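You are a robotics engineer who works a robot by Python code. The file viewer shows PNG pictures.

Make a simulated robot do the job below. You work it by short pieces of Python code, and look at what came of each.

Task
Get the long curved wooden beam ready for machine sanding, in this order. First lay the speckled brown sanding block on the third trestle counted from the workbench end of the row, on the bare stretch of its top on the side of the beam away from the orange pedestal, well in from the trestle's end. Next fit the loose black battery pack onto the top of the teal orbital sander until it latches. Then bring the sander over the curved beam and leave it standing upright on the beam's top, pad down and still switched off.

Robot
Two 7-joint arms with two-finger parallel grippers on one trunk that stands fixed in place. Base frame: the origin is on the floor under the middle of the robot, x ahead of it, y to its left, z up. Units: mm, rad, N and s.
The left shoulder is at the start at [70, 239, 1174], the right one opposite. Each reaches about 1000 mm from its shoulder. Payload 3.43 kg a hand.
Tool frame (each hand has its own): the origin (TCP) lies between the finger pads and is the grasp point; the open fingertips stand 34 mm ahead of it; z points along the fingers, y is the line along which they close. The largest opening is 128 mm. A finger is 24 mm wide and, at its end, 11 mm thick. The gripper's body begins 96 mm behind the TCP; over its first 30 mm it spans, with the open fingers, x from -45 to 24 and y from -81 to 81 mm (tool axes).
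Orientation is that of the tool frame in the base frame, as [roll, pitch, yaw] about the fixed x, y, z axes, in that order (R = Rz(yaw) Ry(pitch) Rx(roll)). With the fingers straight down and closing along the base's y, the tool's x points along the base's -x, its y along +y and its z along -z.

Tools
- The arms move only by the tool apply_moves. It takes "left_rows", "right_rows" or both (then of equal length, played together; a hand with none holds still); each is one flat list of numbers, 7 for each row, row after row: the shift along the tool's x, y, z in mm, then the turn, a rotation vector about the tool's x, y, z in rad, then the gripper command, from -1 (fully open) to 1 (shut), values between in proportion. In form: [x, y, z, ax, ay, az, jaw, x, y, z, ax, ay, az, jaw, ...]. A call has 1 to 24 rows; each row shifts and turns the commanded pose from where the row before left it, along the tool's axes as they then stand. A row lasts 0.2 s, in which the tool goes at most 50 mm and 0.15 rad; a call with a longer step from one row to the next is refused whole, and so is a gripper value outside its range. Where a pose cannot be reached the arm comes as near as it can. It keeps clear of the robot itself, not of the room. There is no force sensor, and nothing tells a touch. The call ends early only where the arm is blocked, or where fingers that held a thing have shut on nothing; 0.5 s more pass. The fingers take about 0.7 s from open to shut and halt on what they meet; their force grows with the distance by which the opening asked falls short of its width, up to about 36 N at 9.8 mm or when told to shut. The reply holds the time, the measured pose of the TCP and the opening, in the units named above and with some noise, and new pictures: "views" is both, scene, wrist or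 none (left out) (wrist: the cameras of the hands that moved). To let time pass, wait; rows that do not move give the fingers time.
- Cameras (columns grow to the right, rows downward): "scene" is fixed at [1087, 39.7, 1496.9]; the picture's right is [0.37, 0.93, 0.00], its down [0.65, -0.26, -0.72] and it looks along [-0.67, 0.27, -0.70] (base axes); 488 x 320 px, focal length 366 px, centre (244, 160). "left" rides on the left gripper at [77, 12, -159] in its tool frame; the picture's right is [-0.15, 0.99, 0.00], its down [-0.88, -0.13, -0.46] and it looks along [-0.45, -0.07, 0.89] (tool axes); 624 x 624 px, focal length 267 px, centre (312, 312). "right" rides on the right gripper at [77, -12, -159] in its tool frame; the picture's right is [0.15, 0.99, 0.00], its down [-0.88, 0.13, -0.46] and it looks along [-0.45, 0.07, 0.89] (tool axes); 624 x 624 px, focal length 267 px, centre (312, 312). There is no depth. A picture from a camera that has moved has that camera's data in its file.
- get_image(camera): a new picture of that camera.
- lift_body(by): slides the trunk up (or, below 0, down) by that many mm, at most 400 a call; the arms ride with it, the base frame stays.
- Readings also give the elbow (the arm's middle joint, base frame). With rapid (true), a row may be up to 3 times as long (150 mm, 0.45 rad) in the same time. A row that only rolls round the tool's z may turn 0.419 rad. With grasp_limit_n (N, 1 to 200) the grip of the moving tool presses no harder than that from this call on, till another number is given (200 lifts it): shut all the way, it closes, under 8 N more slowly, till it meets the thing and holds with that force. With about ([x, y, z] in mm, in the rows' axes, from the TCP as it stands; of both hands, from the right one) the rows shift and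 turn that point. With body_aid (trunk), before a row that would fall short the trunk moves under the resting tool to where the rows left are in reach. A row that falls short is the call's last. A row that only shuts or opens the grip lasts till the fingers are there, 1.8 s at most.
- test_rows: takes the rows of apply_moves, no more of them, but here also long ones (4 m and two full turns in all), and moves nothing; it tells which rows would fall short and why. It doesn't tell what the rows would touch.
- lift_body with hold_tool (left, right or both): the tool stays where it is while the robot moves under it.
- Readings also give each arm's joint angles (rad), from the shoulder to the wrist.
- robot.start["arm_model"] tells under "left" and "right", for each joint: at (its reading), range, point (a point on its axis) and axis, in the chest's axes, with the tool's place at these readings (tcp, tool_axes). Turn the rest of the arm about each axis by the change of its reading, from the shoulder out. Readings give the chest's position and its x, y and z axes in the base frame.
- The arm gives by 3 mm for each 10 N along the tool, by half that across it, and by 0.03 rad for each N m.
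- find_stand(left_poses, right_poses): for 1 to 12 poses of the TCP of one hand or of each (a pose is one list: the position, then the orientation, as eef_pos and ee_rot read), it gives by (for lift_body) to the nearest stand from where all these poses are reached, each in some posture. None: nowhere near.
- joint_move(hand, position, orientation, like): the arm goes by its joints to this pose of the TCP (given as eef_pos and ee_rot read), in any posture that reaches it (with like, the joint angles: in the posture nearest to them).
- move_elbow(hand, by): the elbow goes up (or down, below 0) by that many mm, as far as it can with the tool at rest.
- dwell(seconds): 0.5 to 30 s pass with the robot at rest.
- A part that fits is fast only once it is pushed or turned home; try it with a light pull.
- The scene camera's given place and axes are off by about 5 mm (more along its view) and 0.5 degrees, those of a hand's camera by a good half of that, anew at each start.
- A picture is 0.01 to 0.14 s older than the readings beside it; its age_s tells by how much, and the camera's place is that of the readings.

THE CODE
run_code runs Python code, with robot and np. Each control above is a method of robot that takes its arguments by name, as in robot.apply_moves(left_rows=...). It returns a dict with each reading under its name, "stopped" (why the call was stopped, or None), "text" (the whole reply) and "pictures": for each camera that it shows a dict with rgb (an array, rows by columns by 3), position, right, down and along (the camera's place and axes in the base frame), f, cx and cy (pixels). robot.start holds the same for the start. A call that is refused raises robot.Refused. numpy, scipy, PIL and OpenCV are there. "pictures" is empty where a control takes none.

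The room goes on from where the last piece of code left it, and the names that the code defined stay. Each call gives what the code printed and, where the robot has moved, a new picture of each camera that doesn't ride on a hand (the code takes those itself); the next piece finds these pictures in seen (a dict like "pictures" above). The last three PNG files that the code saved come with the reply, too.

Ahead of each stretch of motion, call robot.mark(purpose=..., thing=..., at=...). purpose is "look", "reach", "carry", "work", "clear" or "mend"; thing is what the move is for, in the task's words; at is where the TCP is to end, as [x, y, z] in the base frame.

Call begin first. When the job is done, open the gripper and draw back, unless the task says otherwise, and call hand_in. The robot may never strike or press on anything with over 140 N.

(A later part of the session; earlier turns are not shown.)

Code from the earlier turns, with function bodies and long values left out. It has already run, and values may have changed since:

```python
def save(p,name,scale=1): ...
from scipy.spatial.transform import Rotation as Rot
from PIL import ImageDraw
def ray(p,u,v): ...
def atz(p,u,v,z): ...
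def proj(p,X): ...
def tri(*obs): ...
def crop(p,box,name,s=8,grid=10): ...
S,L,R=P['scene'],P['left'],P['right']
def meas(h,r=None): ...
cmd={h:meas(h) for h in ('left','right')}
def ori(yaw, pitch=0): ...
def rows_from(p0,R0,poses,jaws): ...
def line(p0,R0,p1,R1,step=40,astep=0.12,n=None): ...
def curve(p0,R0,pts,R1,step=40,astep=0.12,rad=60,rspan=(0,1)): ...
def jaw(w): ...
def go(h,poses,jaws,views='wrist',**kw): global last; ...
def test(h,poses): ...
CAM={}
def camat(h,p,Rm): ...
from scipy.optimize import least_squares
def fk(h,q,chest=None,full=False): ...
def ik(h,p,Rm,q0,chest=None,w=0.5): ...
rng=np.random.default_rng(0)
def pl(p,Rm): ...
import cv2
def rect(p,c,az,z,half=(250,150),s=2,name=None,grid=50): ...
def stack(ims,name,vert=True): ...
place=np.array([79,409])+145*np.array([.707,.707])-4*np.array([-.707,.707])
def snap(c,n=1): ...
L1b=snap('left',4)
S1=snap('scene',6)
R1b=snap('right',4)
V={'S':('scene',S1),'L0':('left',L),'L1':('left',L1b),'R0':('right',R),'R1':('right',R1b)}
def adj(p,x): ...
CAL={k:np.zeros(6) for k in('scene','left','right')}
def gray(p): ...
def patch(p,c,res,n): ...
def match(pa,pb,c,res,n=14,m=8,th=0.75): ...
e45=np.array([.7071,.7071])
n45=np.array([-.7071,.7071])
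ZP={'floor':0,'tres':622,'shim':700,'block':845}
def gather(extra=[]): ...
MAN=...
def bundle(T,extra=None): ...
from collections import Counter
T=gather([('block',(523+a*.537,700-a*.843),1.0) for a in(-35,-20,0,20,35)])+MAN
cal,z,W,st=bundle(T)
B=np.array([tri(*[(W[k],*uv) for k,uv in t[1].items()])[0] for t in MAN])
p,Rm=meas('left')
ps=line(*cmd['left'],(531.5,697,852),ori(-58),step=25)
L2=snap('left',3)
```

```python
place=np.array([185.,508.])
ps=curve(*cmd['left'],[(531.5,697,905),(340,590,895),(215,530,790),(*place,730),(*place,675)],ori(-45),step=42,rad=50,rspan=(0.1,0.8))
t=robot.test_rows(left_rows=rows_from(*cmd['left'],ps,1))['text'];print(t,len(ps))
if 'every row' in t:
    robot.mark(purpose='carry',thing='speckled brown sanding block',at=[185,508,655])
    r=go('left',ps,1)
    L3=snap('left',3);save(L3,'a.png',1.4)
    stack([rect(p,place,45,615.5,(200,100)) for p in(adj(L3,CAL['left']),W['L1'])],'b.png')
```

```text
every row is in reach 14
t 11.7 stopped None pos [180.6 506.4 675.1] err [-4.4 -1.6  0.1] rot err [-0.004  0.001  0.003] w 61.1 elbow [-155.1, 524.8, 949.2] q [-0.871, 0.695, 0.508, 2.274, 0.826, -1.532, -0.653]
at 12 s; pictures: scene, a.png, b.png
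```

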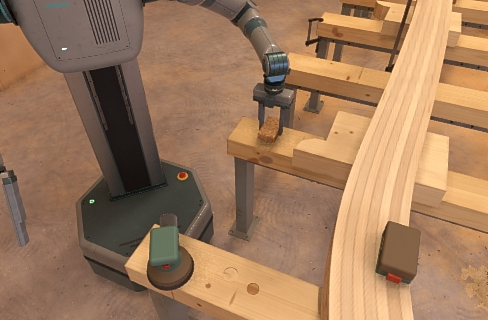

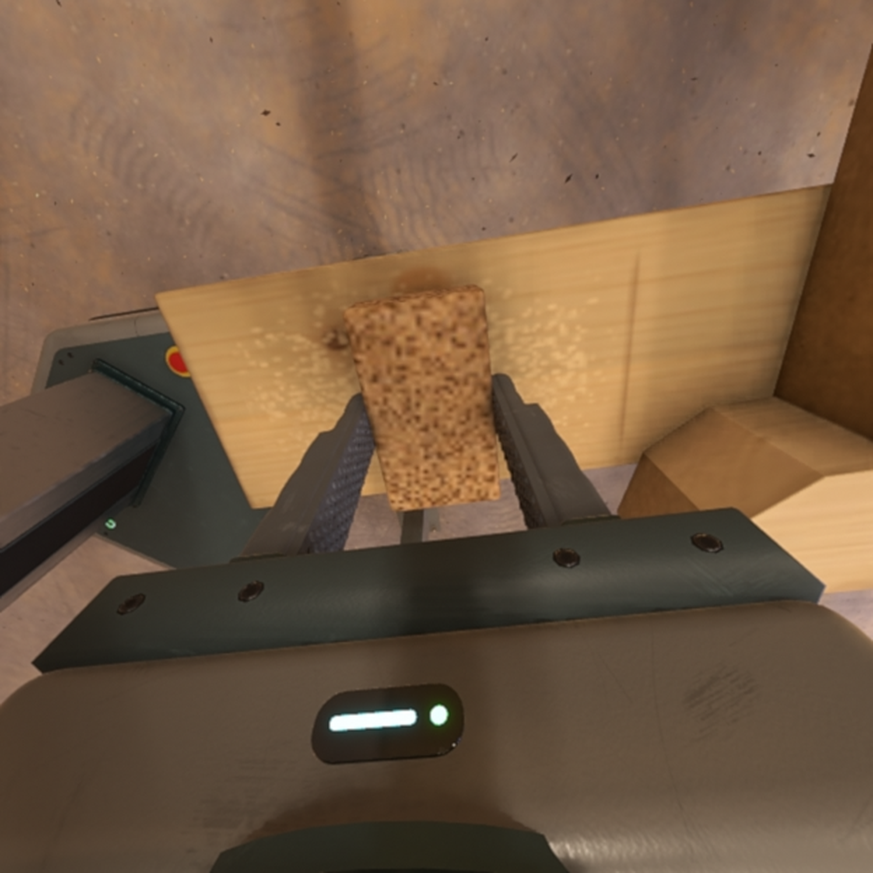

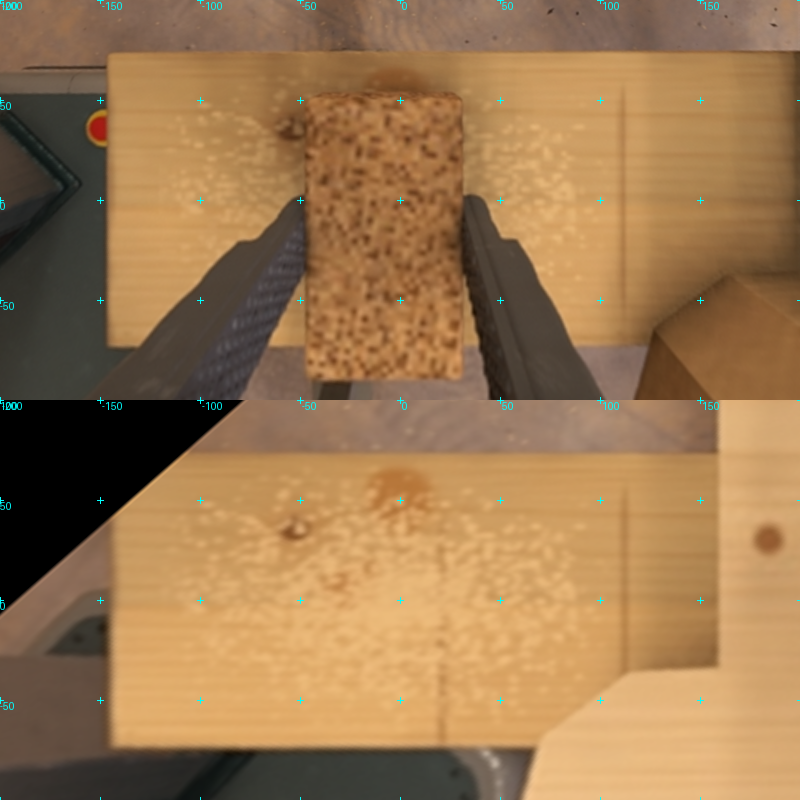

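```python
cmd['left']=meas('left')
ps=[(np.array([184.5,508,662]),ori(-45)),(np.array([185,508,656]),ori(-45))]
r=go('left',ps,1,views='none')
robot.mark(purpose='clear',thing='speckled brown sanding block',at=[190,505,730])
r=go('left',[ps[-1]],jaw(100))
L4=snap('left',3);save(L4,'a.png',1.4)
Sc=W['S']
for u,v in [(375.5,272.3),(410,284.3)]: print('bot',atz(Sc,u,v,813).round())
for z in (855,860,865,870):
    X=np.array([atz(Sc,u,v,z) for u,v in [(388,220.3),(421.3,230.3),(416.5,275.5),(380.5,264.5)]]);print(z,X[:,:2].round().tolist(),X.mean(0))
for via in ([(190,505,730),(400,400,880),(640,480,950)],[(190,505,730),(380,480,880),(640,520,950)],[(190,505,730),(400,350,860),(620,430,950)]):
    ps=curve(*cmd['left'],via+[(790,522,925)],ori(-45,35),step=45,rad=80,rspan=(0.25,0.95))
    print(len(ps));test('left',ps+[((838,472,855),ori(-45,35)),((838,472,900),ori(-45,35))])
```

```text
t 13.3 stopped None pos [186.7 508.4 656.3] err [1.7 0.4 0.3] rot err [ 0.005 -0.001  0.002] w 61.1 elbow [-146.2, 522.5, 940.0] q [-0.841, 0.693, 0.461, 2.224, 0.791, -1.499, -0.665]
t 13.8 stopped None pos [188.6 508.4 656.6] err [3.6 0.4 0.6] rot err [ 0.005 -0.001  0.002] w 99.8 elbow [-146.9, 521.1, 941.1] q [-0.84, 0.693, 0.459, 2.225, 0.791, -1.501, -0.663]
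bot [848. 423. 813.]
bot [895. 470. 813.]
855 [[772.0, 498.0], [819.0, 546.0], [897.0, 467.0], [853.0, 418.0]] [835.491 482.241 855.   ]
860 [[775.0, 494.0], [821.0, 542.0], [899.0, 464.0], [855.0, 415.0]] [837.51  478.778 860.   ]
865 [[777.0, 490.0], [823.0, 538.0], [900.0, 460.0], [857.0, 412.0]] [839.528 475.314 865.   ]
870 [[780.0, 487.0], [826.0, 534.0], [902.0, 457.0], [859.0, 409.0]] [841.547 471.85  870.   ]
17
every row is in reach
17
every row is in reach
18
every row is in reach
at 14 s; pictures: scene, a.png
```

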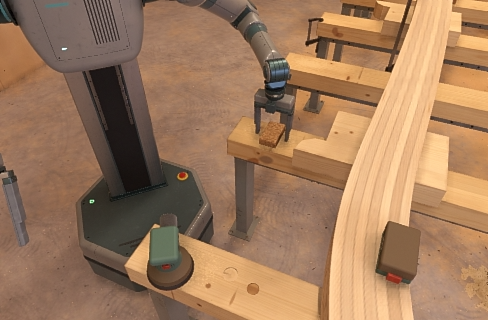

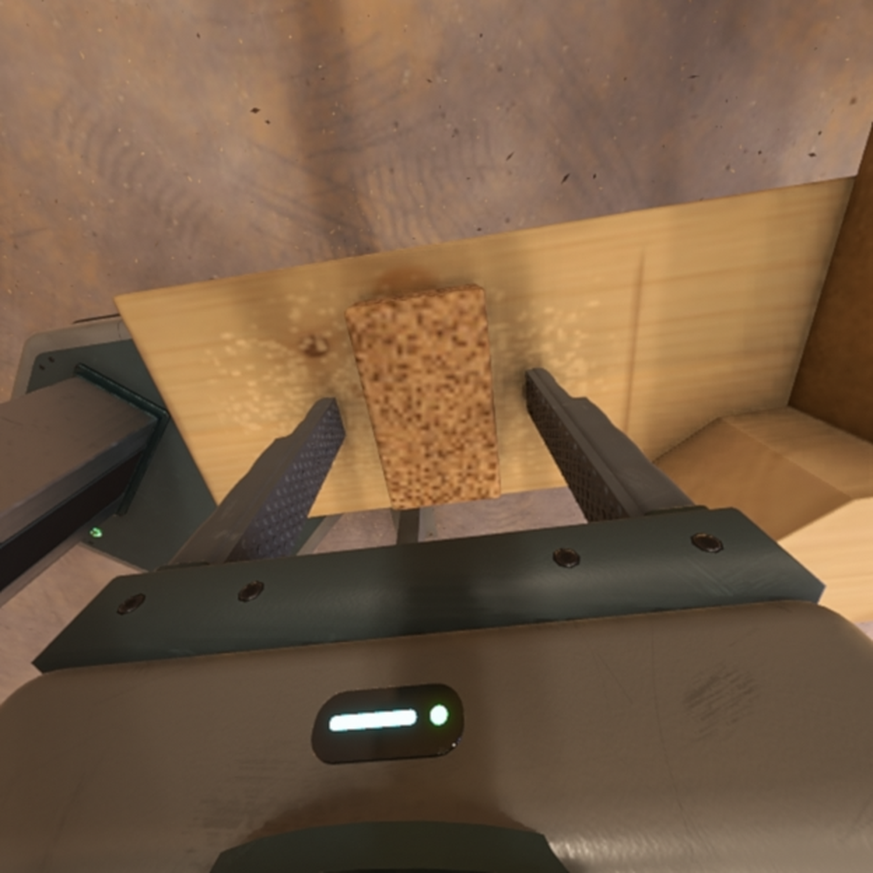

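```python
ps=curve(*cmd['left'],[(188,506,745),(380,480,880),(640,520,950),(790,525,920)],ori(-45,33),step=45,rad=60,rspan=(0.25,0.95))
t=robot.test_rows(left_rows=rows_from(*cmd['left'],ps+[(np.array((835,480,853)),ori(-45,33))],1))['text'];print(t,len(ps),[p[0].round() for p in ps[:5]])
if 'every row' in t:
    robot.mark(purpose='reach',thing='black battery pack',at=[835,480,853])
    r=go('left',ps,jaw(100))
    L5=snap('left',3);save(L5,'a.png',1.6)
    S2=snap('scene',6)
    stack([rect(p,(839,476),-45,863,(100,60),4,grid=20) for p in(adj(L5,CAL['left']),W['S'])],'b.png')
```

```text
every row is in reach 17 [array([186., 507., 699.]), array([199., 505., 741.]), array([228., 501., 772.]), array([263., 496., 798.]), array([298., 491., 822.])]
t 18.1 stopped None pos [793.2 526.4 921.8] err [3.2 1.4 1.8] rot err [ 0.    -0.002 -0.   ] w 99.8 elbow [385.2, 507.2, 1054.7] q [1.122, 0.709, -0.405, 0.777, 1.185, -1.529, -0.997]
at 18 s; pictures: scene, a.png, b.png
```

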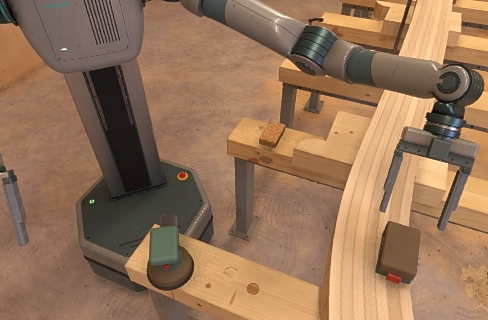

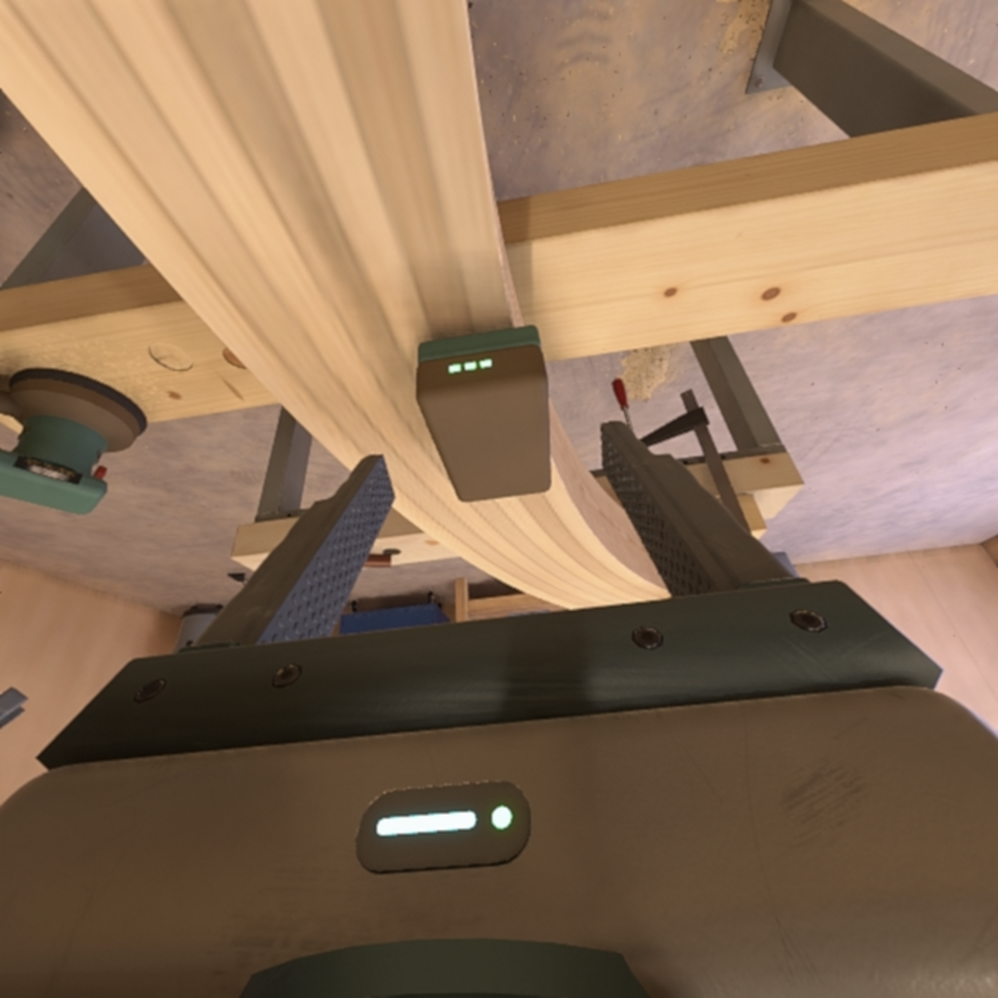

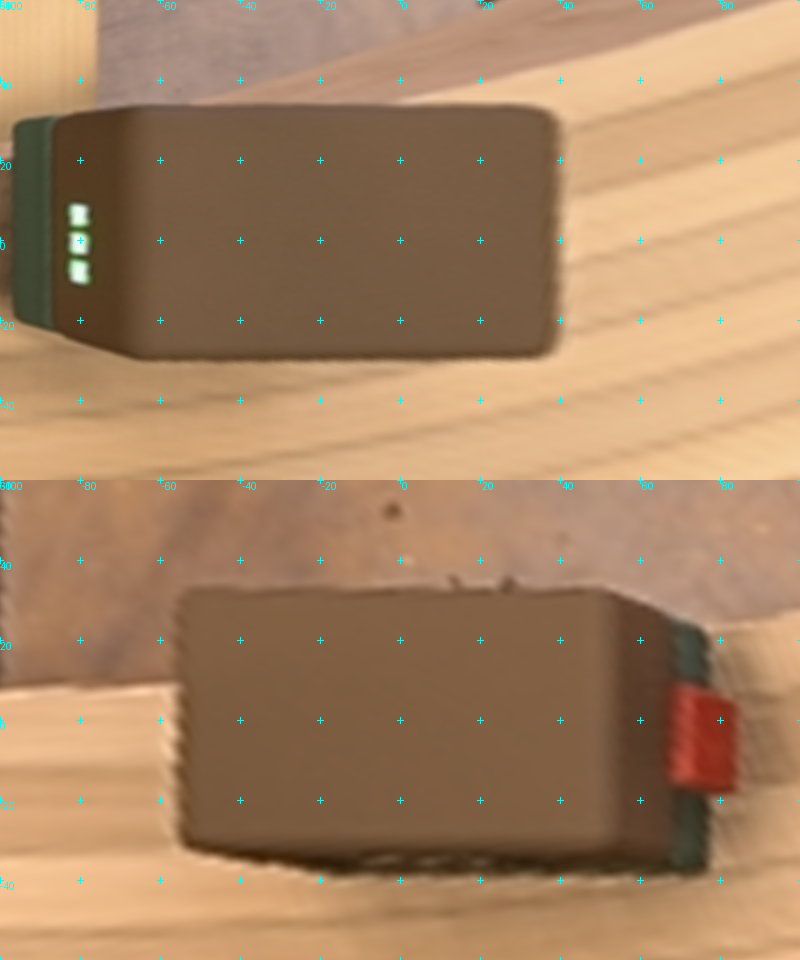

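```python
c=camat('left',*meas('left'));print(c['position']-L5['position'],c['along']-L5['along'],CAM['left'])
V['L3']=('left',L3);V['L5']=('left',L5);V['L2']=('left',L2)
T=gather([('tres',atz(adj(L5,CAL['left']),u/1.6,v/1.6,615.5)[:2],1.5) for u,v in[(670,292),(770,293)]])+MAN
cal,z,W,st=bundle(T);print(cal,z,st)
crop(L5,(250,190,360,325),'a.png',8)
crop(L5,(0,220,110,335),'b.png',8)
```

```text
[ 0.299 -0.166  0.207] [-0.001 -0.001  0.   ] {'position': array([  76.506,   10.561, -158.606]), 'right': array([-0.146,  0.989,  0.001]), 'down': array([-0.88 , -0.13 , -0.457]), 'along': array([-0.451, -0.067,  0.89 ])}
sd [1.097 1.121 1.154 0.001 0.001 0.001 0.552 0.543 0.637 0.001 0.001 0.001 0.724 0.737 0.765 0.001 0.001 0.001] [0.586 0.983 0.953]
{'scene': array([ 1.34 ,  6.28 , -1.599, -0.004, -0.002, -0.001]), 'left': array([ 2.3  , -0.693,  4.2  ,  0.001,  0.   , -0.002]), 'right': array([-1.375,  0.303, -2.534, -0.   , -0.001,  0.001])} {'tres': np.float64(615.1834844770555), 'shim': np.float64(694.9739813280863), 'block': np.float64(837.4093881847604), 'floor': 0} {'S': (77, np.float64(0.03)), 'L0': (116, np.float64(0.03)), 'L1': (106, np.float64(0.05)), 'R0': (236, np.float64(0.02)), 'R1': (155, np.float64(0.02)), 'L3': (42, np.float64(0.03)), 'L5': (37, np.float64(0.05)), 'L2': (96, np.float64(0.04))}
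at 18 s; pictures: a.png, b.png
```

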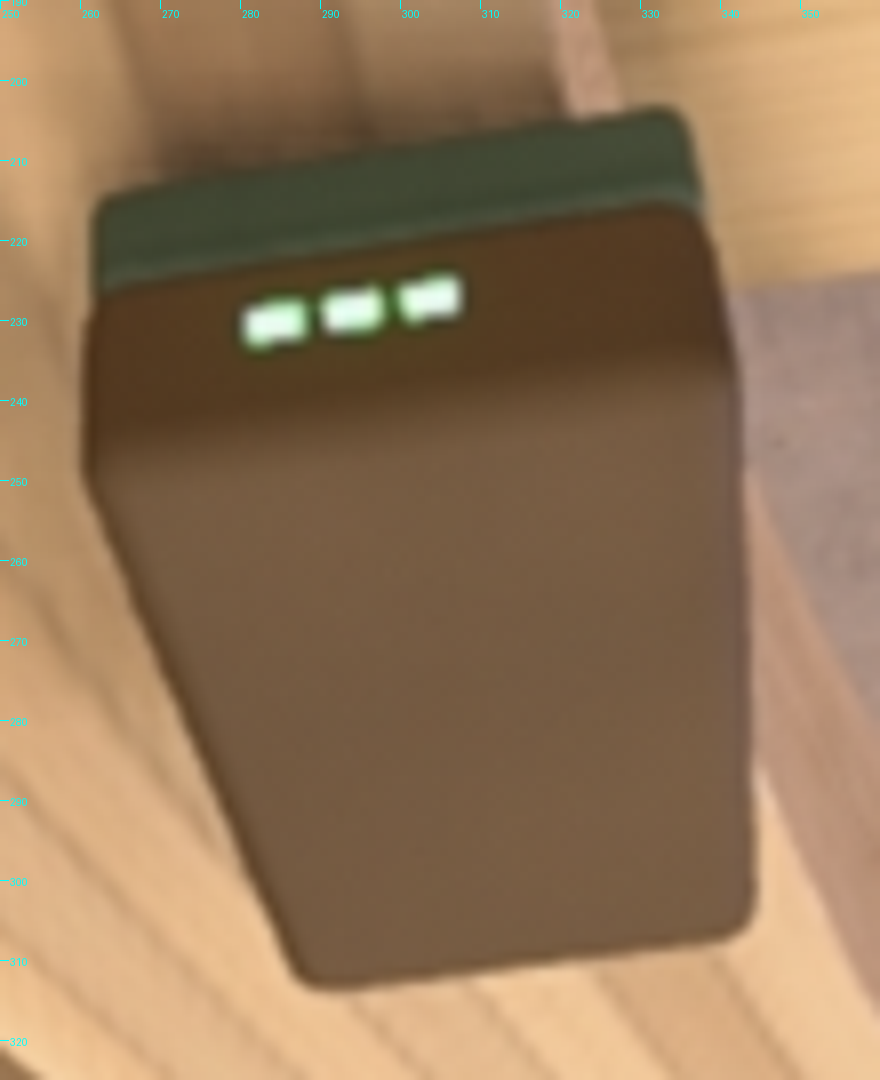

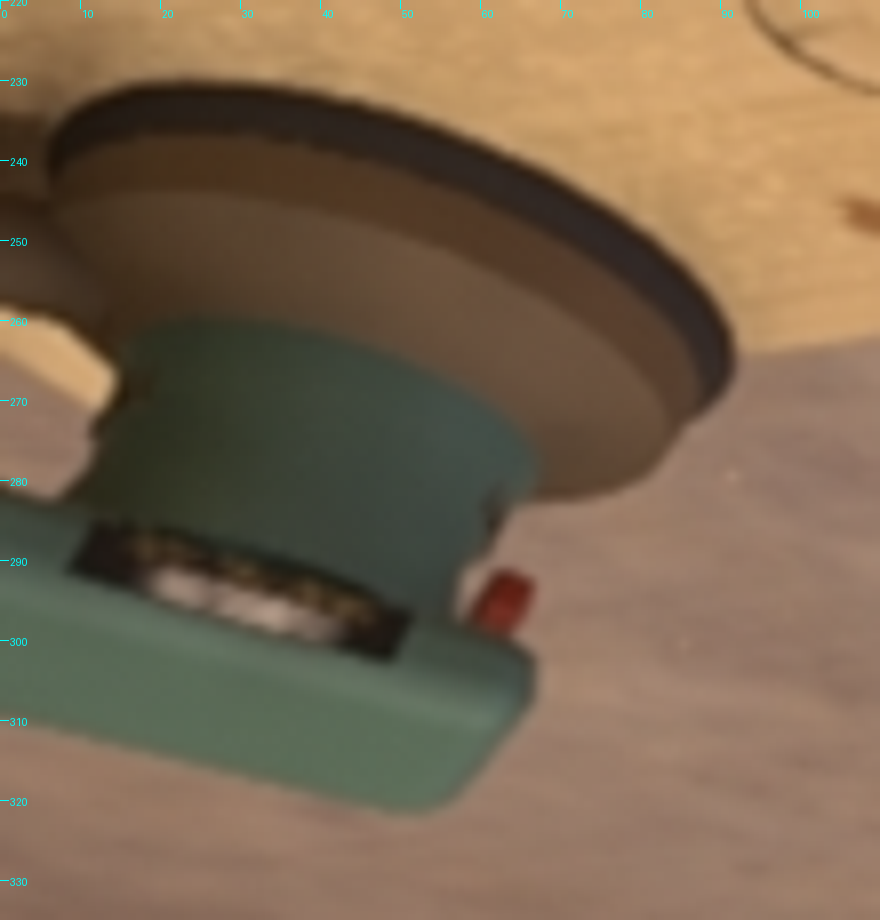

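```python
CAL.update(cal)
from scipy.ndimage import map_coordinates
def boxdist(x,rad,o,d):
    Rz=Rot.from_euler('z',x[3],degrees=True).as_matrix();h=np.array(x[4:7])/2-rad
    c=np.array([x[0],x[1],x[2]-x[6]/2]);o=(o-c)@Rz;d=d@Rz
    def sd(t):
        q=np.abs(o+d*t[:,None])-h;return np.linalg.norm(np.maximum(q,0),axis=1)+np.minimum(q.max(1),0)
    lo=-(o*d).sum(1)-90;hi=lo+180
    for _ in range(50):
        a=lo+(hi-lo)/3;b=hi-(hi-lo)/3;m=sd(a)<sd(b);hi=np.where(m,b,hi);lo=np.where(m,lo,a)
    return sd(lo)-rad,lo
def edge(p,a,b,n=6,w=2.0):
    a,b=np.array(a,float),np.array(b,float);t=(b-a)/np.linalg.norm(b-a);nn=np.array([-t[1],t[0]]);out=[]
    s=np.arange(-w,w+.01,.1)
    for k in np.linspace(0,1,n):
        c=a+(b-a)*k;Q=c+s[:,None,None]*nn+np.array([-1,0,1])[None,:,None]*t-.5
        I=np.stack([map_coordinates(np.asarray(p['rgb'],float)[...,ch],[Q[...,1],Q[...,0]],order=1).mean(1) for ch in range(3)],1)
        g=np.linalg.norm(np.gradient(I,axis=0),axis=1)**2
        out.append(c+nn*(g@s)/g.sum())
    return out
def fitbox(x0,rad,E,prior):
    O=[];D=[];F=[]
    for p,a,b in E:
        for uv in edge(p,a,b):
            o,d=ray(p,*uv);O.append(o);D.append(d);F.append(p['f'])
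    O,D,F=map(np.array,(O,D,F))
    def f(x):
        e,t=boxdist(x,rad,O,D);return np.r_[e*F/t,(x-x0)*prior]
    s=least_squares(f,x0,diff_step=1e-5)
    print(s.x.round(1),s.fun[:-7].reshape(-1,6).mean(1).round(1));return s.x
a,s=W['L5'],W['S']
EB=[(a,(275,211.9),(320,205)),(a,(266.3,263.8),(283.8,303.8)),(a,(300,313),(332.5,308.5)),(a,(343.3,250),(344.5,297.5)),(a,(260.8,233),(260.2,245)),(a,(339.8,223),(342,234)),
 (s,(392,221.3),(417,229)),(s,(420.5,236),(417.3,268)),(s,(382,235),(376.2,267)),(s,(377.5,273.2),(384.5,275.8)),(s,(402,281.8),(408,283.8))]
bat=fitbox(np.array([835,480,857,-45,108,66,44.]),4,EB,np.zeros(7))
print(atz(a,275,211.9,814),atz(a,320,205,814),atz(s,377.5,273.2,814),atz(s,408,283.8,814))
r0,l0=W['R0'],W['L0']
ES=[(r0,(276,226),(264.2,262)),(r0,(269,272.3),(291,280.2)),(r0,(299.3,276),(313,241)),(r0,(286,219.3),(310,229.5)),
 (l0,(52.2,293),(63,322)),(l0,(70,327),(92,328.6)),(l0,(62,284.7),(78,286)),
 (s,(149.8,234),(149.2,256)),(s,(155,227.8),(172,225.6)),(s,(178.7,233),(179.2,244)),
 (a,(3,311),(44,321)),(a,(58,318),(65,310))]
head=fitbox(np.array([561,43,737,-14,95,66,25.]),7,ES,np.array([0,0,0,0,0,0,.2]))
```

```text
[833.9 481.2 859.2 -44.9 109.3  67.   44.4] [ 0.  -0.1  0.1  0.   0.  -0.  -0.  -0.1  0.3 -0.  -0.1]
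[782.606 503.353 814.   ] [811.009 531.456 814.   ] [850.246 424.317 814.   ] [891.395 466.28  814.   ]
[566.2  40.  737.6 -13.7  96.7  68.5  24.4] [-0.1 -0.  -0.1 -0.1 -0.1 -0.1 -0.   0.2  0.1  0.1  0.   0.1]
at 18 s; pictures: none, as the robot has not moved
```

```python
def camtcp(h,p):
    A=np.array([p['right'],p['down'],p['along']]).T
    sg=1 if h=='left' else -1
    N=np.array([[-0.147*sg,0.989,0],[-0.880,-0.131*sg,-0.4565],[-0.4515,-0.067*sg,0.8897]]).T
    Rm=Rot.from_matrix(A@N.T);return p['position']-Rm.apply([77,12*sg,-159]),Rm
for k in('L0','L1','L2','L3','L5'):
    p,Rm=camtcp('left',V[k][1]);print(k,p.round(1))
cmd['left']=camtcp('left',L5)
robot.mark(purpose='reach',thing='black battery pack',at=[828,487,853])
ps=line(*cmd['left'],(827.8,487.3,853.5),ori(-44.9,33),step=25)
r=go('left',ps,jaw(100))
L6=snap('left',3);save(L6,'a.png',1.4);print(camtcp('left',L6)[0])
```

```text
L0 [ 463.3  567.1 1090.7]
L1 [525.1 693.3 920.4]
L2 [531.  694.7 853.3]
L3 [180.6 504.9 675.1]
L5 [792.5 525.3 921.5]
t 20.1 stopped None pos [828.8 487.7 852.7] err [ 1.   0.4 -0.8] rot err [ 0.003 -0.003  0.001] w 99.8 elbow [411.9, 464.8, 1050.6] q [1.141, 0.583, -0.428, 0.56, 1.136, -1.381, -1.096]
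[827.84  487.444 853.771]
at 20 s; pictures: scene, a.png
```

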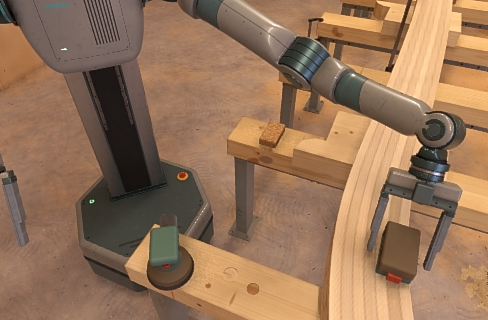

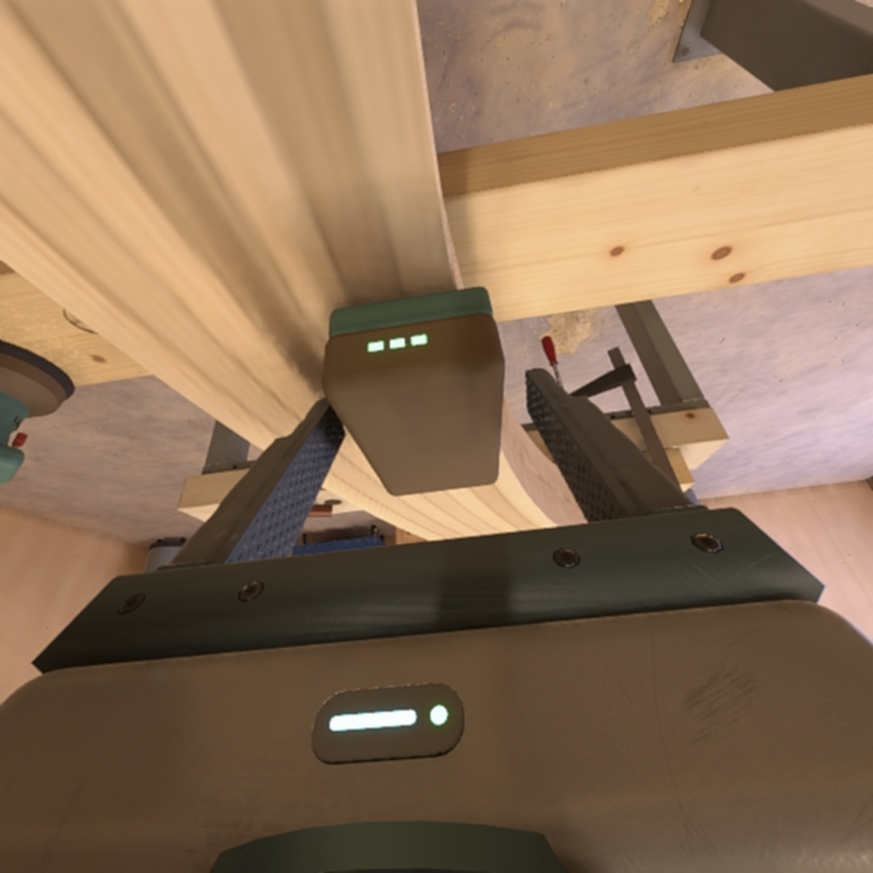

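```python
r=go('left',[cmd['left']],1,grasp_limit_n=60)
L7=snap('left',3);save(L7,'a.png',1.4);g=camtcp('left',L7);print(g[0])
batrel=(g[1].inv().apply(np.array([bat[0],bat[1],815])-g[0]),g[1].inv()*Rot.from_euler('z',bat[3],degrees=True))
def tcp_for(p,yaw):
    Rm=Rot.from_euler('z',yaw,degrees=True)*batrel[1].inv();return np.array(p)-Rm.apply(batrel[0]),Rm
seat=tcp_for(head[:3],head[3]);print(seat[0])
ps=curve(*cmd['left'],[(820,482,910),(700,260,905),seat[0]+[0,0,90],seat[0]+[0,0,30]],seat[1],step=40,rad=50,rspan=(0.1,0.85))
test('left',ps+[(seat[0]-[0,0,12],seat[1]),(seat[0]+[0,0,240],seat[1]),((640,590,1010),ori(-46,33)),((640,590,976),ori(-46,33))]);print(len(ps))
```

```text
t 21.4 stopped None pos [828.8 488.  853. ] err [ 1.   0.7 -0.5] rot err [ 0.004 -0.001  0.   ] w 67.8 elbow [415.2, 462.7, 1051.9] q [1.148, 0.579, -0.429, 0.546, 1.134, -1.382, -1.103]
[828.757 487.148 853.518]
[558.745  42.452 776.166]
every row is in reach
16
at 21 s; pictures: scene, a.png
```

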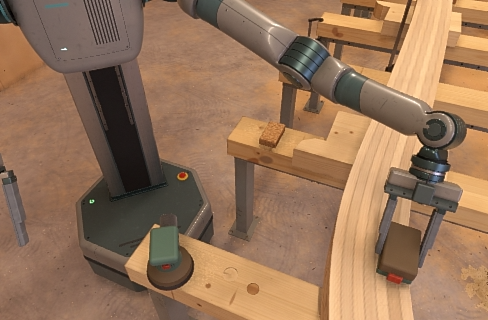

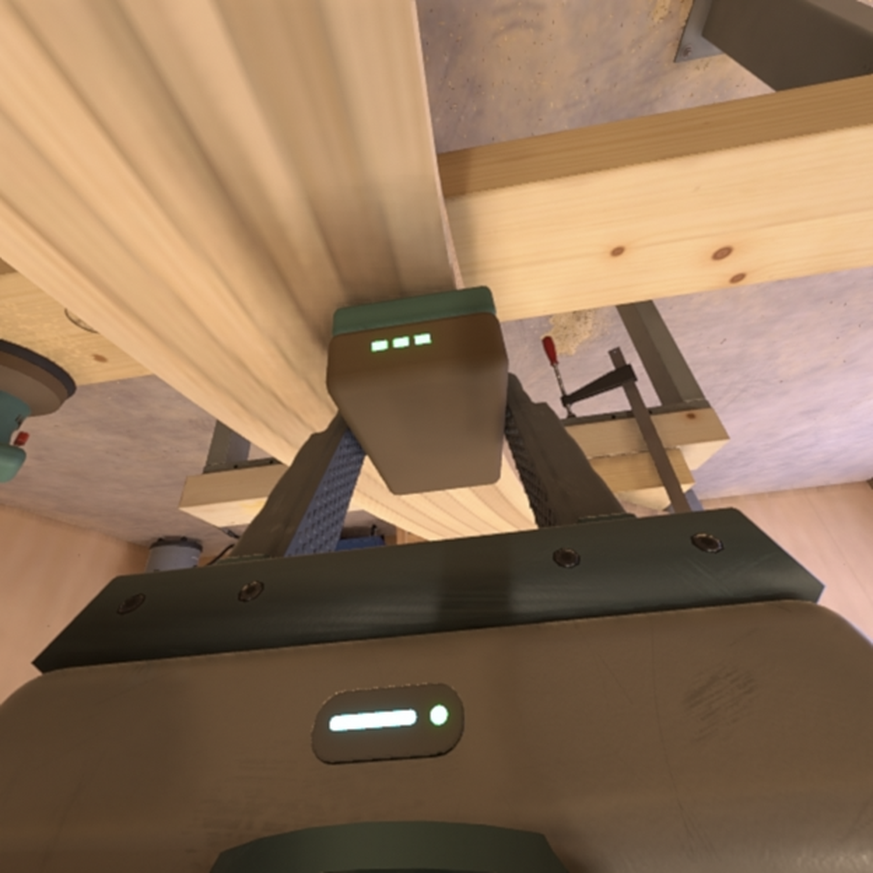

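```python
print(batrel[0]);batrel[0][1]=0
seat=tcp_for(head[:3],head[3])
cmd['left']=camtcp('left',L7)
ps=curve(*cmd['left'],[(822,484,910),(700,260,905),seat[0]+[0,0,90],seat[0]+[0,0,30]],seat[1],step=40,rad=50,rspan=(0.1,0.85))
robot.mark(purpose='carry',thing='black battery pack',at=[float(x) for x in seat[0].round()])
r=go('left',ps,1)
L8=snap('left',4);R8=snap('right',4);S8=snap('scene',6);save(L8,'a.png',1.6);print(camtcp('left',L8)[0])
crop(R8,(504,20,624,260),'b.png',4,20)
crop(S8,(115,185,215,300),'c.png',8)
```

```text
[14.36  -0.706 36.592]
t 26.0 stopped None pos [558.2  41.  807.1] err [-0.4 -0.8  0.9] rot err [ 0.003  0.006 -0.002] w 67.8 elbow [306.1, 329.4, 825.8] q [0.55, 0.269, -0.846, 2.143, 0.26, -1.826, 0.749]
[556.895  39.892 807.107]
at 26 s; pictures: scene, a.png, b.png, c.png
```

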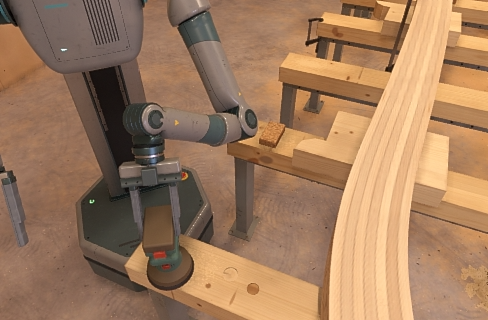

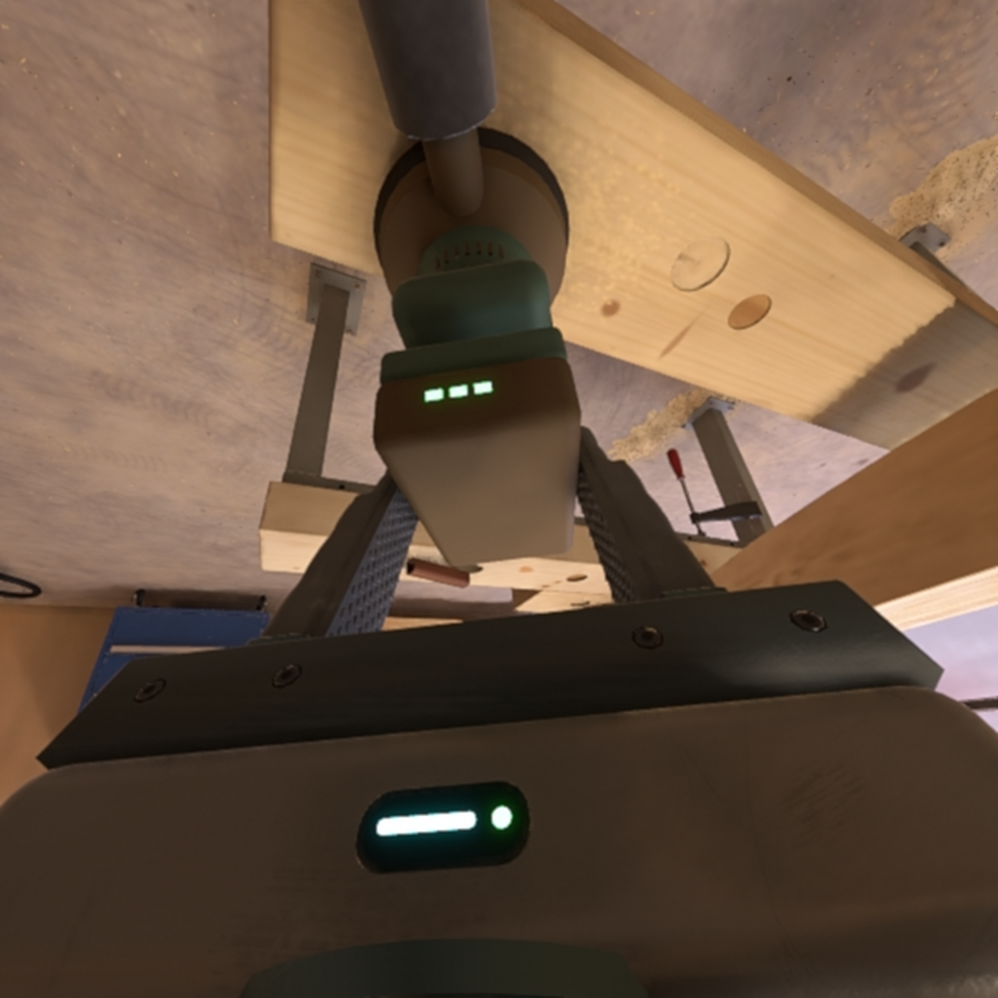

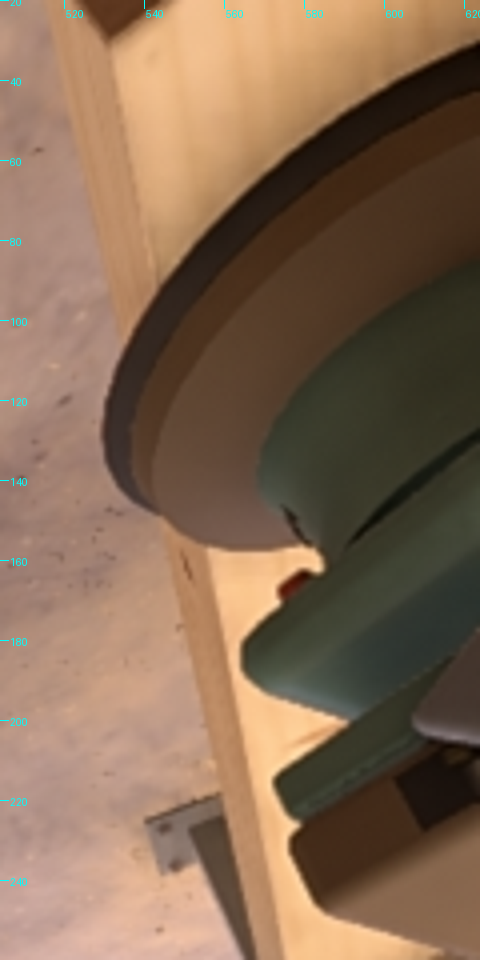

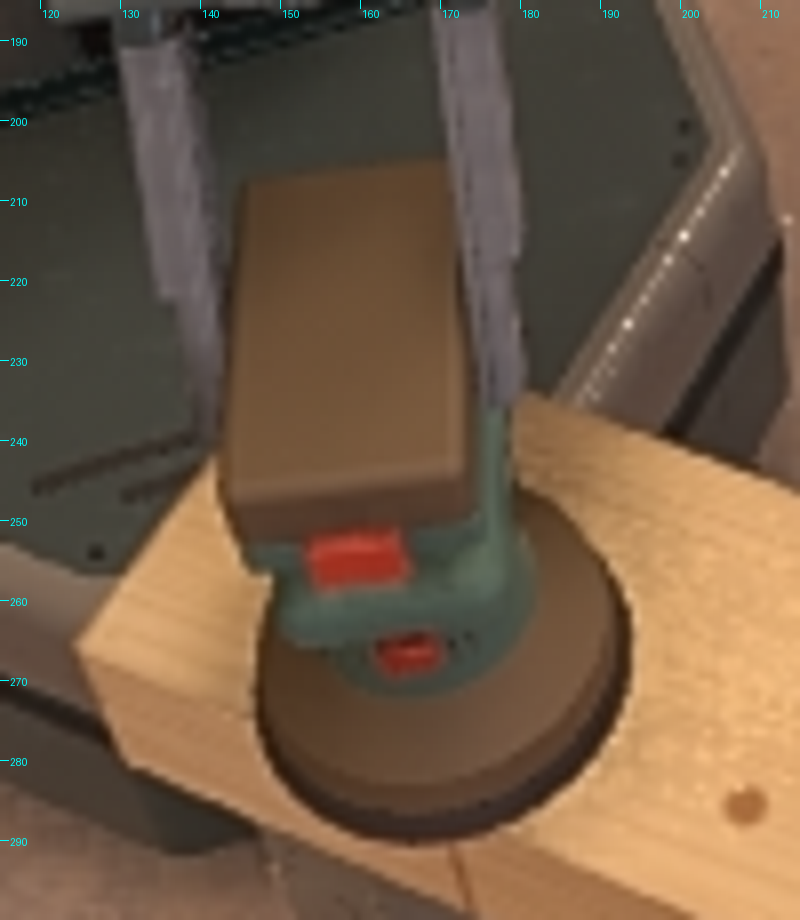

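```python
from scipy.spatial import ConvexHull
sph=rng.normal(size=(300,3));sph/=np.linalg.norm(sph,axis=1)[:,None]
def outline(p,x,rad):
    h=np.array(x[4:7])/2-rad;Rz=Rot.from_euler('z',x[3],degrees=True)
    pts=np.concatenate([h*[i,j,k]+sph*rad for i in(-1,1) for j in(-1,1) for k in(-1,1)])
    uv=proj(p,Rz.apply(pts)+[x[0],x[1],x[2]-x[6]/2]).T;return uv[ConvexHull(uv).vertices]
def circ(p,c,r): 
    t=np.linspace(0,2*np.pi,60);return proj(p,np.array(c)+r*np.c_[np.cos(t),np.sin(t),0*t]).T
def over(p,box,s,curves):
    im=crop(p,box,None,s,20);d=ImageDraw.Draw(im)
    for c in curves:
        q=(np.r_[c,c[:1]]-box[:2])*s;d.line([tuple(x) for x in q],fill='yellow')
    return im
a,b,c=adj(L8,CAL['left']),adj(R8,CAL['right']),adj(S8,CAL['scene'])
g=camtcp('left',L8);bp=g[0]+g[1].apply(batrel[0]);by=(g[1]*batrel[1]).as_euler('xyz',degrees=True);print(bp,by)
bx=np.r_[bp[:2],bp[2]+44.4,by[2],bat[4:]]
stack([over(p,box,s,[outline(p,head,7),outline(p,bx,4),circ(p,(head[0],head[1],616),62.5)]) for p,box,s in[(a,(215,70,380,365),3),(b,(504,20,624,280),3),(c,(130,195,205,300),8)]],'a.png',False)
crop(a,(225,140,375,290),'b.png',6)
```

```text
[564.271  38.199 768.534] [  0.045   0.419 -13.835]
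at 26 s; pictures: a.png, b.png
```

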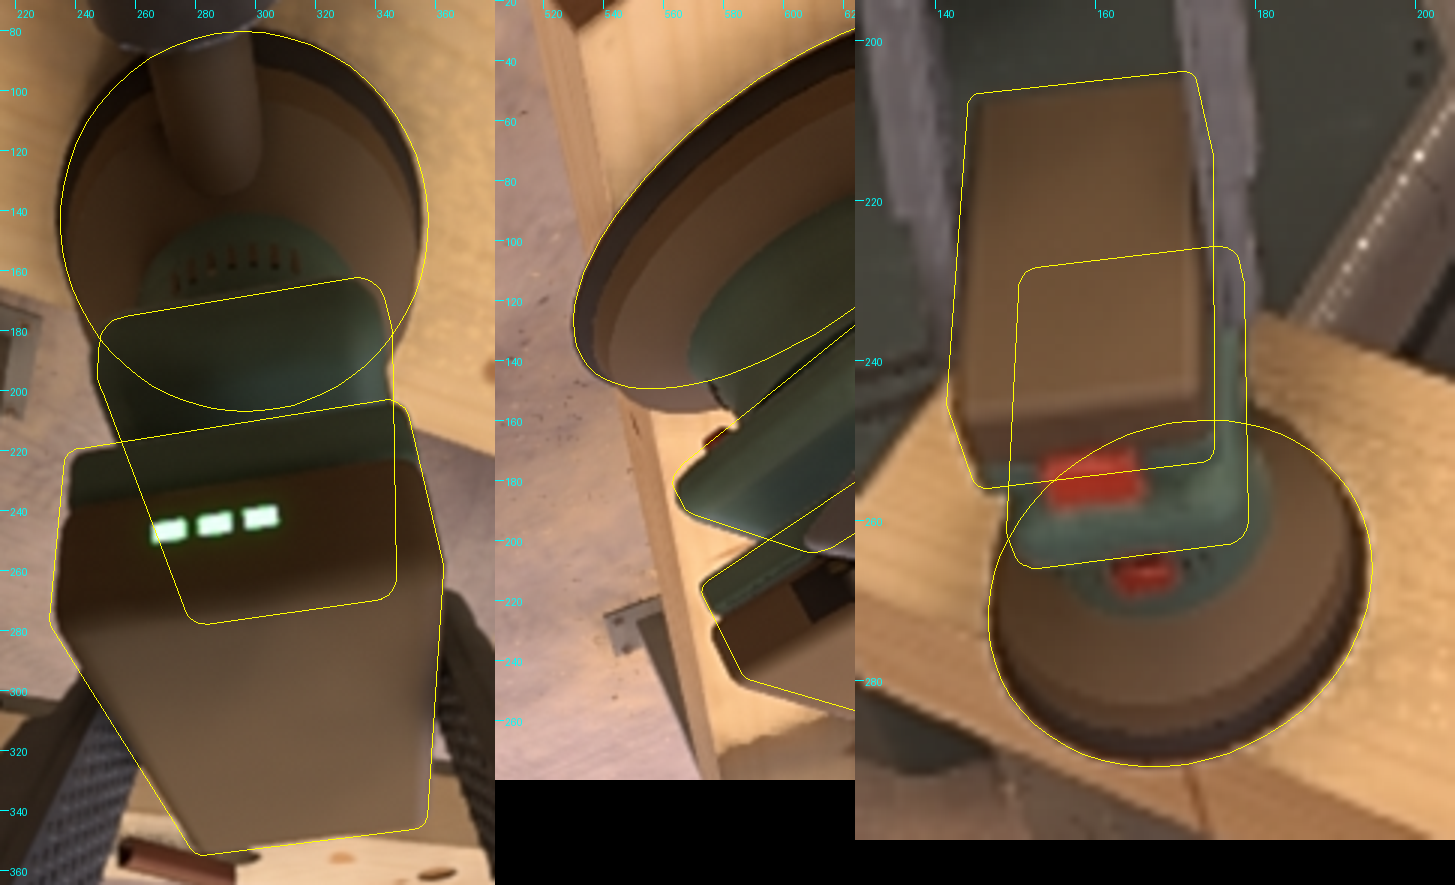

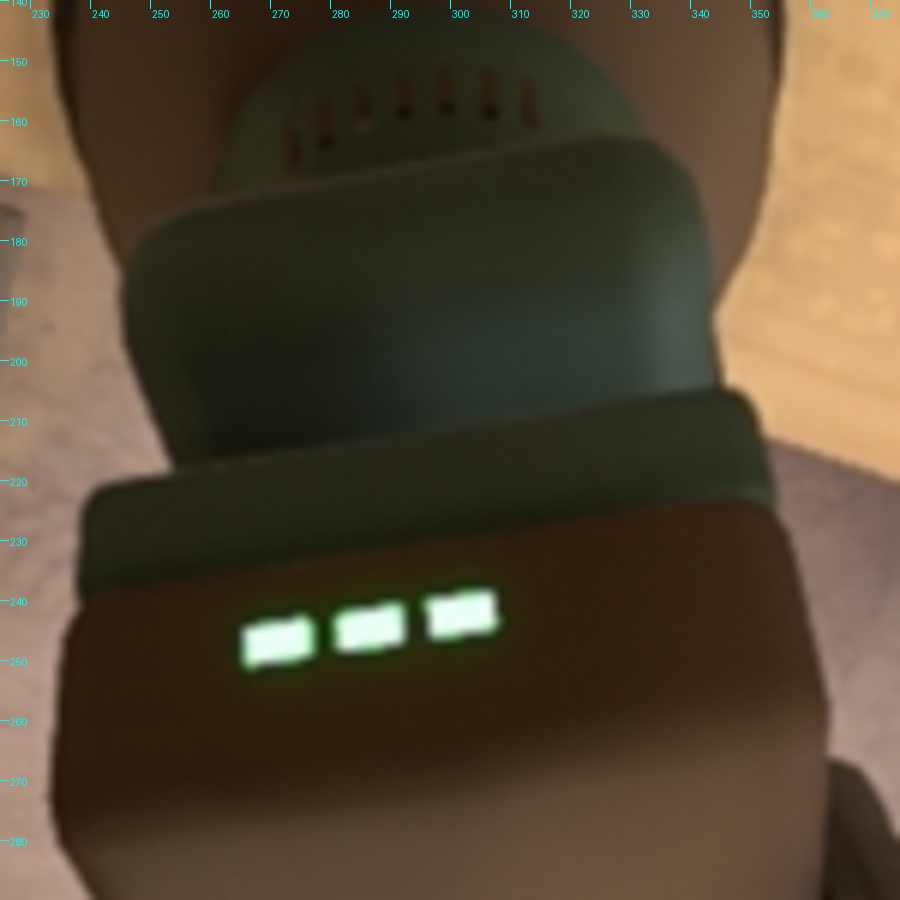

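```python
fw=np.array([np.cos(np.radians(head[3])),np.sin(np.radians(head[3])),0]);lf=np.array([-fw[1],fw[0],0]);up=np.array([0,0,1.])
seat=tcp_for(head[:3]-1.1*lf,head[3])
cmd['left']=camtcp('left',L8)
r=go('left',[(seat[0]+up*z,seat[1]) for z in(16,6,0)],1)
def check(name='a.png'):
    Lx,Rx,Sx=snap('left',4),snap('right',4),snap('scene',4)
    a,b,c=adj(Lx,CAL['left']),adj(Rx,CAL['right']),adj(Sx,CAL['scene'])
    g=camtcp('left',Lx);bp=g[0]+g[1].apply(batrel[0]);by=(g[1]*batrel[1]).as_euler('xyz',degrees=True);print('tcp',g[0],'bat',bp,by)
    bx=np.r_[bp[:2],bp[2]+44.4,by[2],bat[4:]]
    stack([over(p,box,s,[outline(p,head,7),outline(p,bx,4),circ(p,(head[0],head[1],616),62.5)]) for p,box,s in[(a,(215,70,380,365),3),(b,(504,20,624,280),3),(c,(130,195,205,300),8)]],name,False)
    return Lx,Rx,Sx
L9,R9,S9=check()
```

```text
t 27.0 stopped None pos [558.3  42.2 780.8] err [-0.   1.5  4.6] rot err [ 0.    -0.003 -0.001] w 67.9 elbow [290.1, 336.7, 819.0] q [0.51, 0.286, -0.862, 2.107, 0.222, -1.742, 0.744]
tcp [558.14   40.741 780.469] bat [565.929  38.95  741.982] [  0.034  -0.211 -13.752]
at 27 s; pictures: scene, a.png
```

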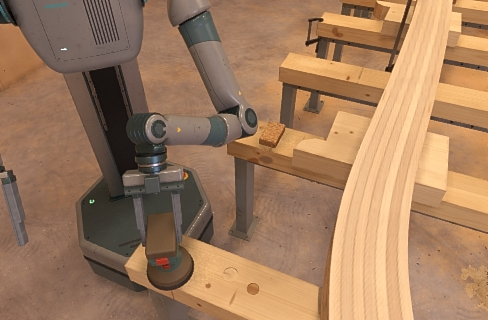

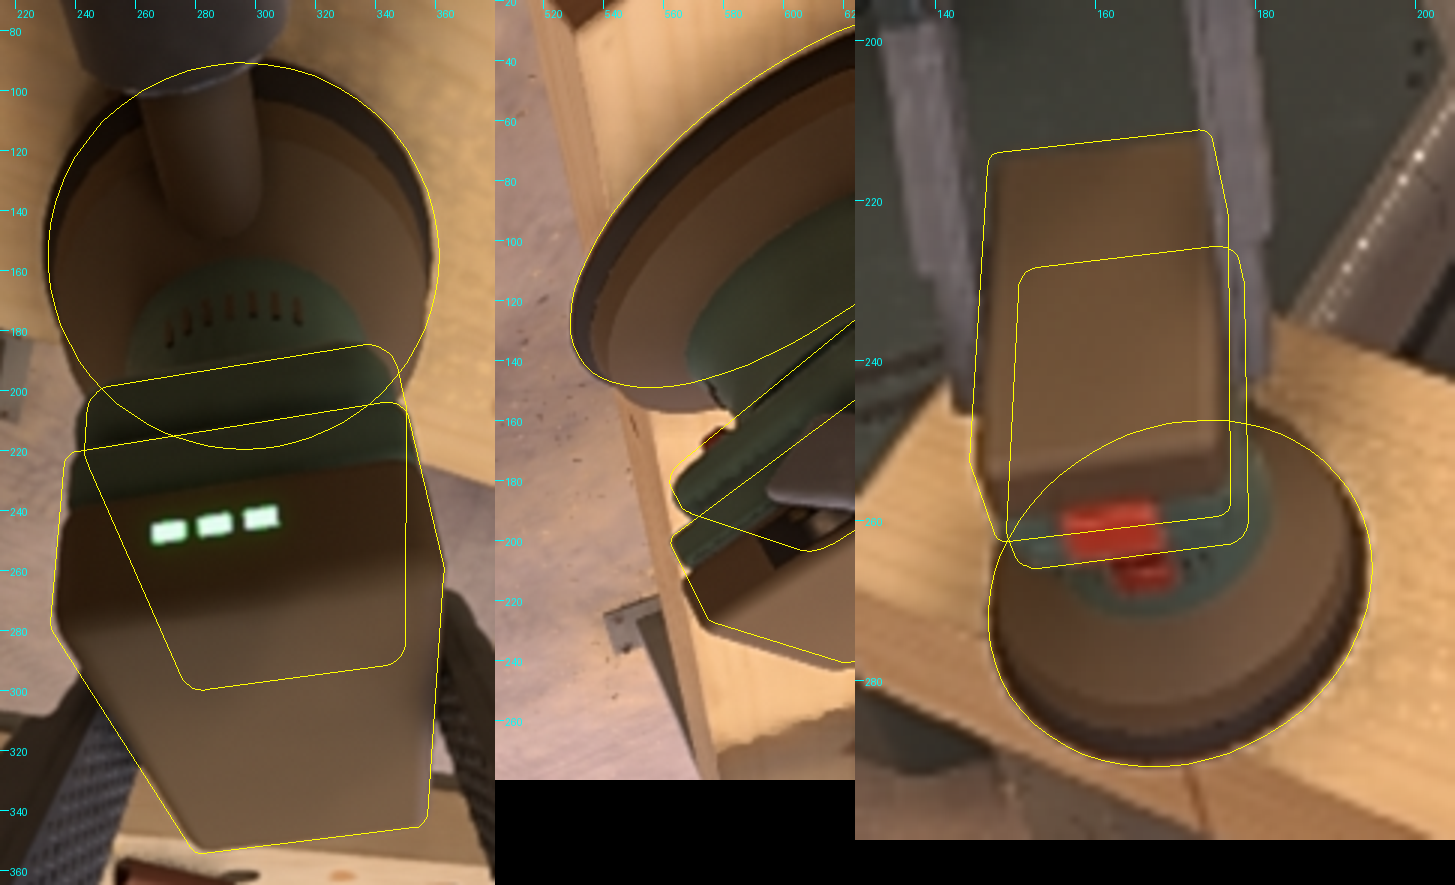

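```python
robot.mark(purpose='work',thing='black battery pack',at=[float(x) for x in seat[0].round()])
r=go('left',[(seat[0]+up*z-fw*z*0.12,seat[1]) for z in(-3,-6,-8)],1)
L10,R10,S10=check()
```

```text
t 27.9 stopped None pos [558.3  42.2 780.7] err [-1.   1.7 12.5] rot err [-0.002 -0.005 -0.002] w 67.9 elbow [291.8, 336.3, 817.0] q [0.508, 0.286, -0.86, 2.103, 0.223, -1.737, 0.74]
tcp [558.855  40.317 780.522] bat [566.706  38.428 742.051] [ -0.077  -0.336 -13.793]
at 28 s; pictures: scene, a.png
```

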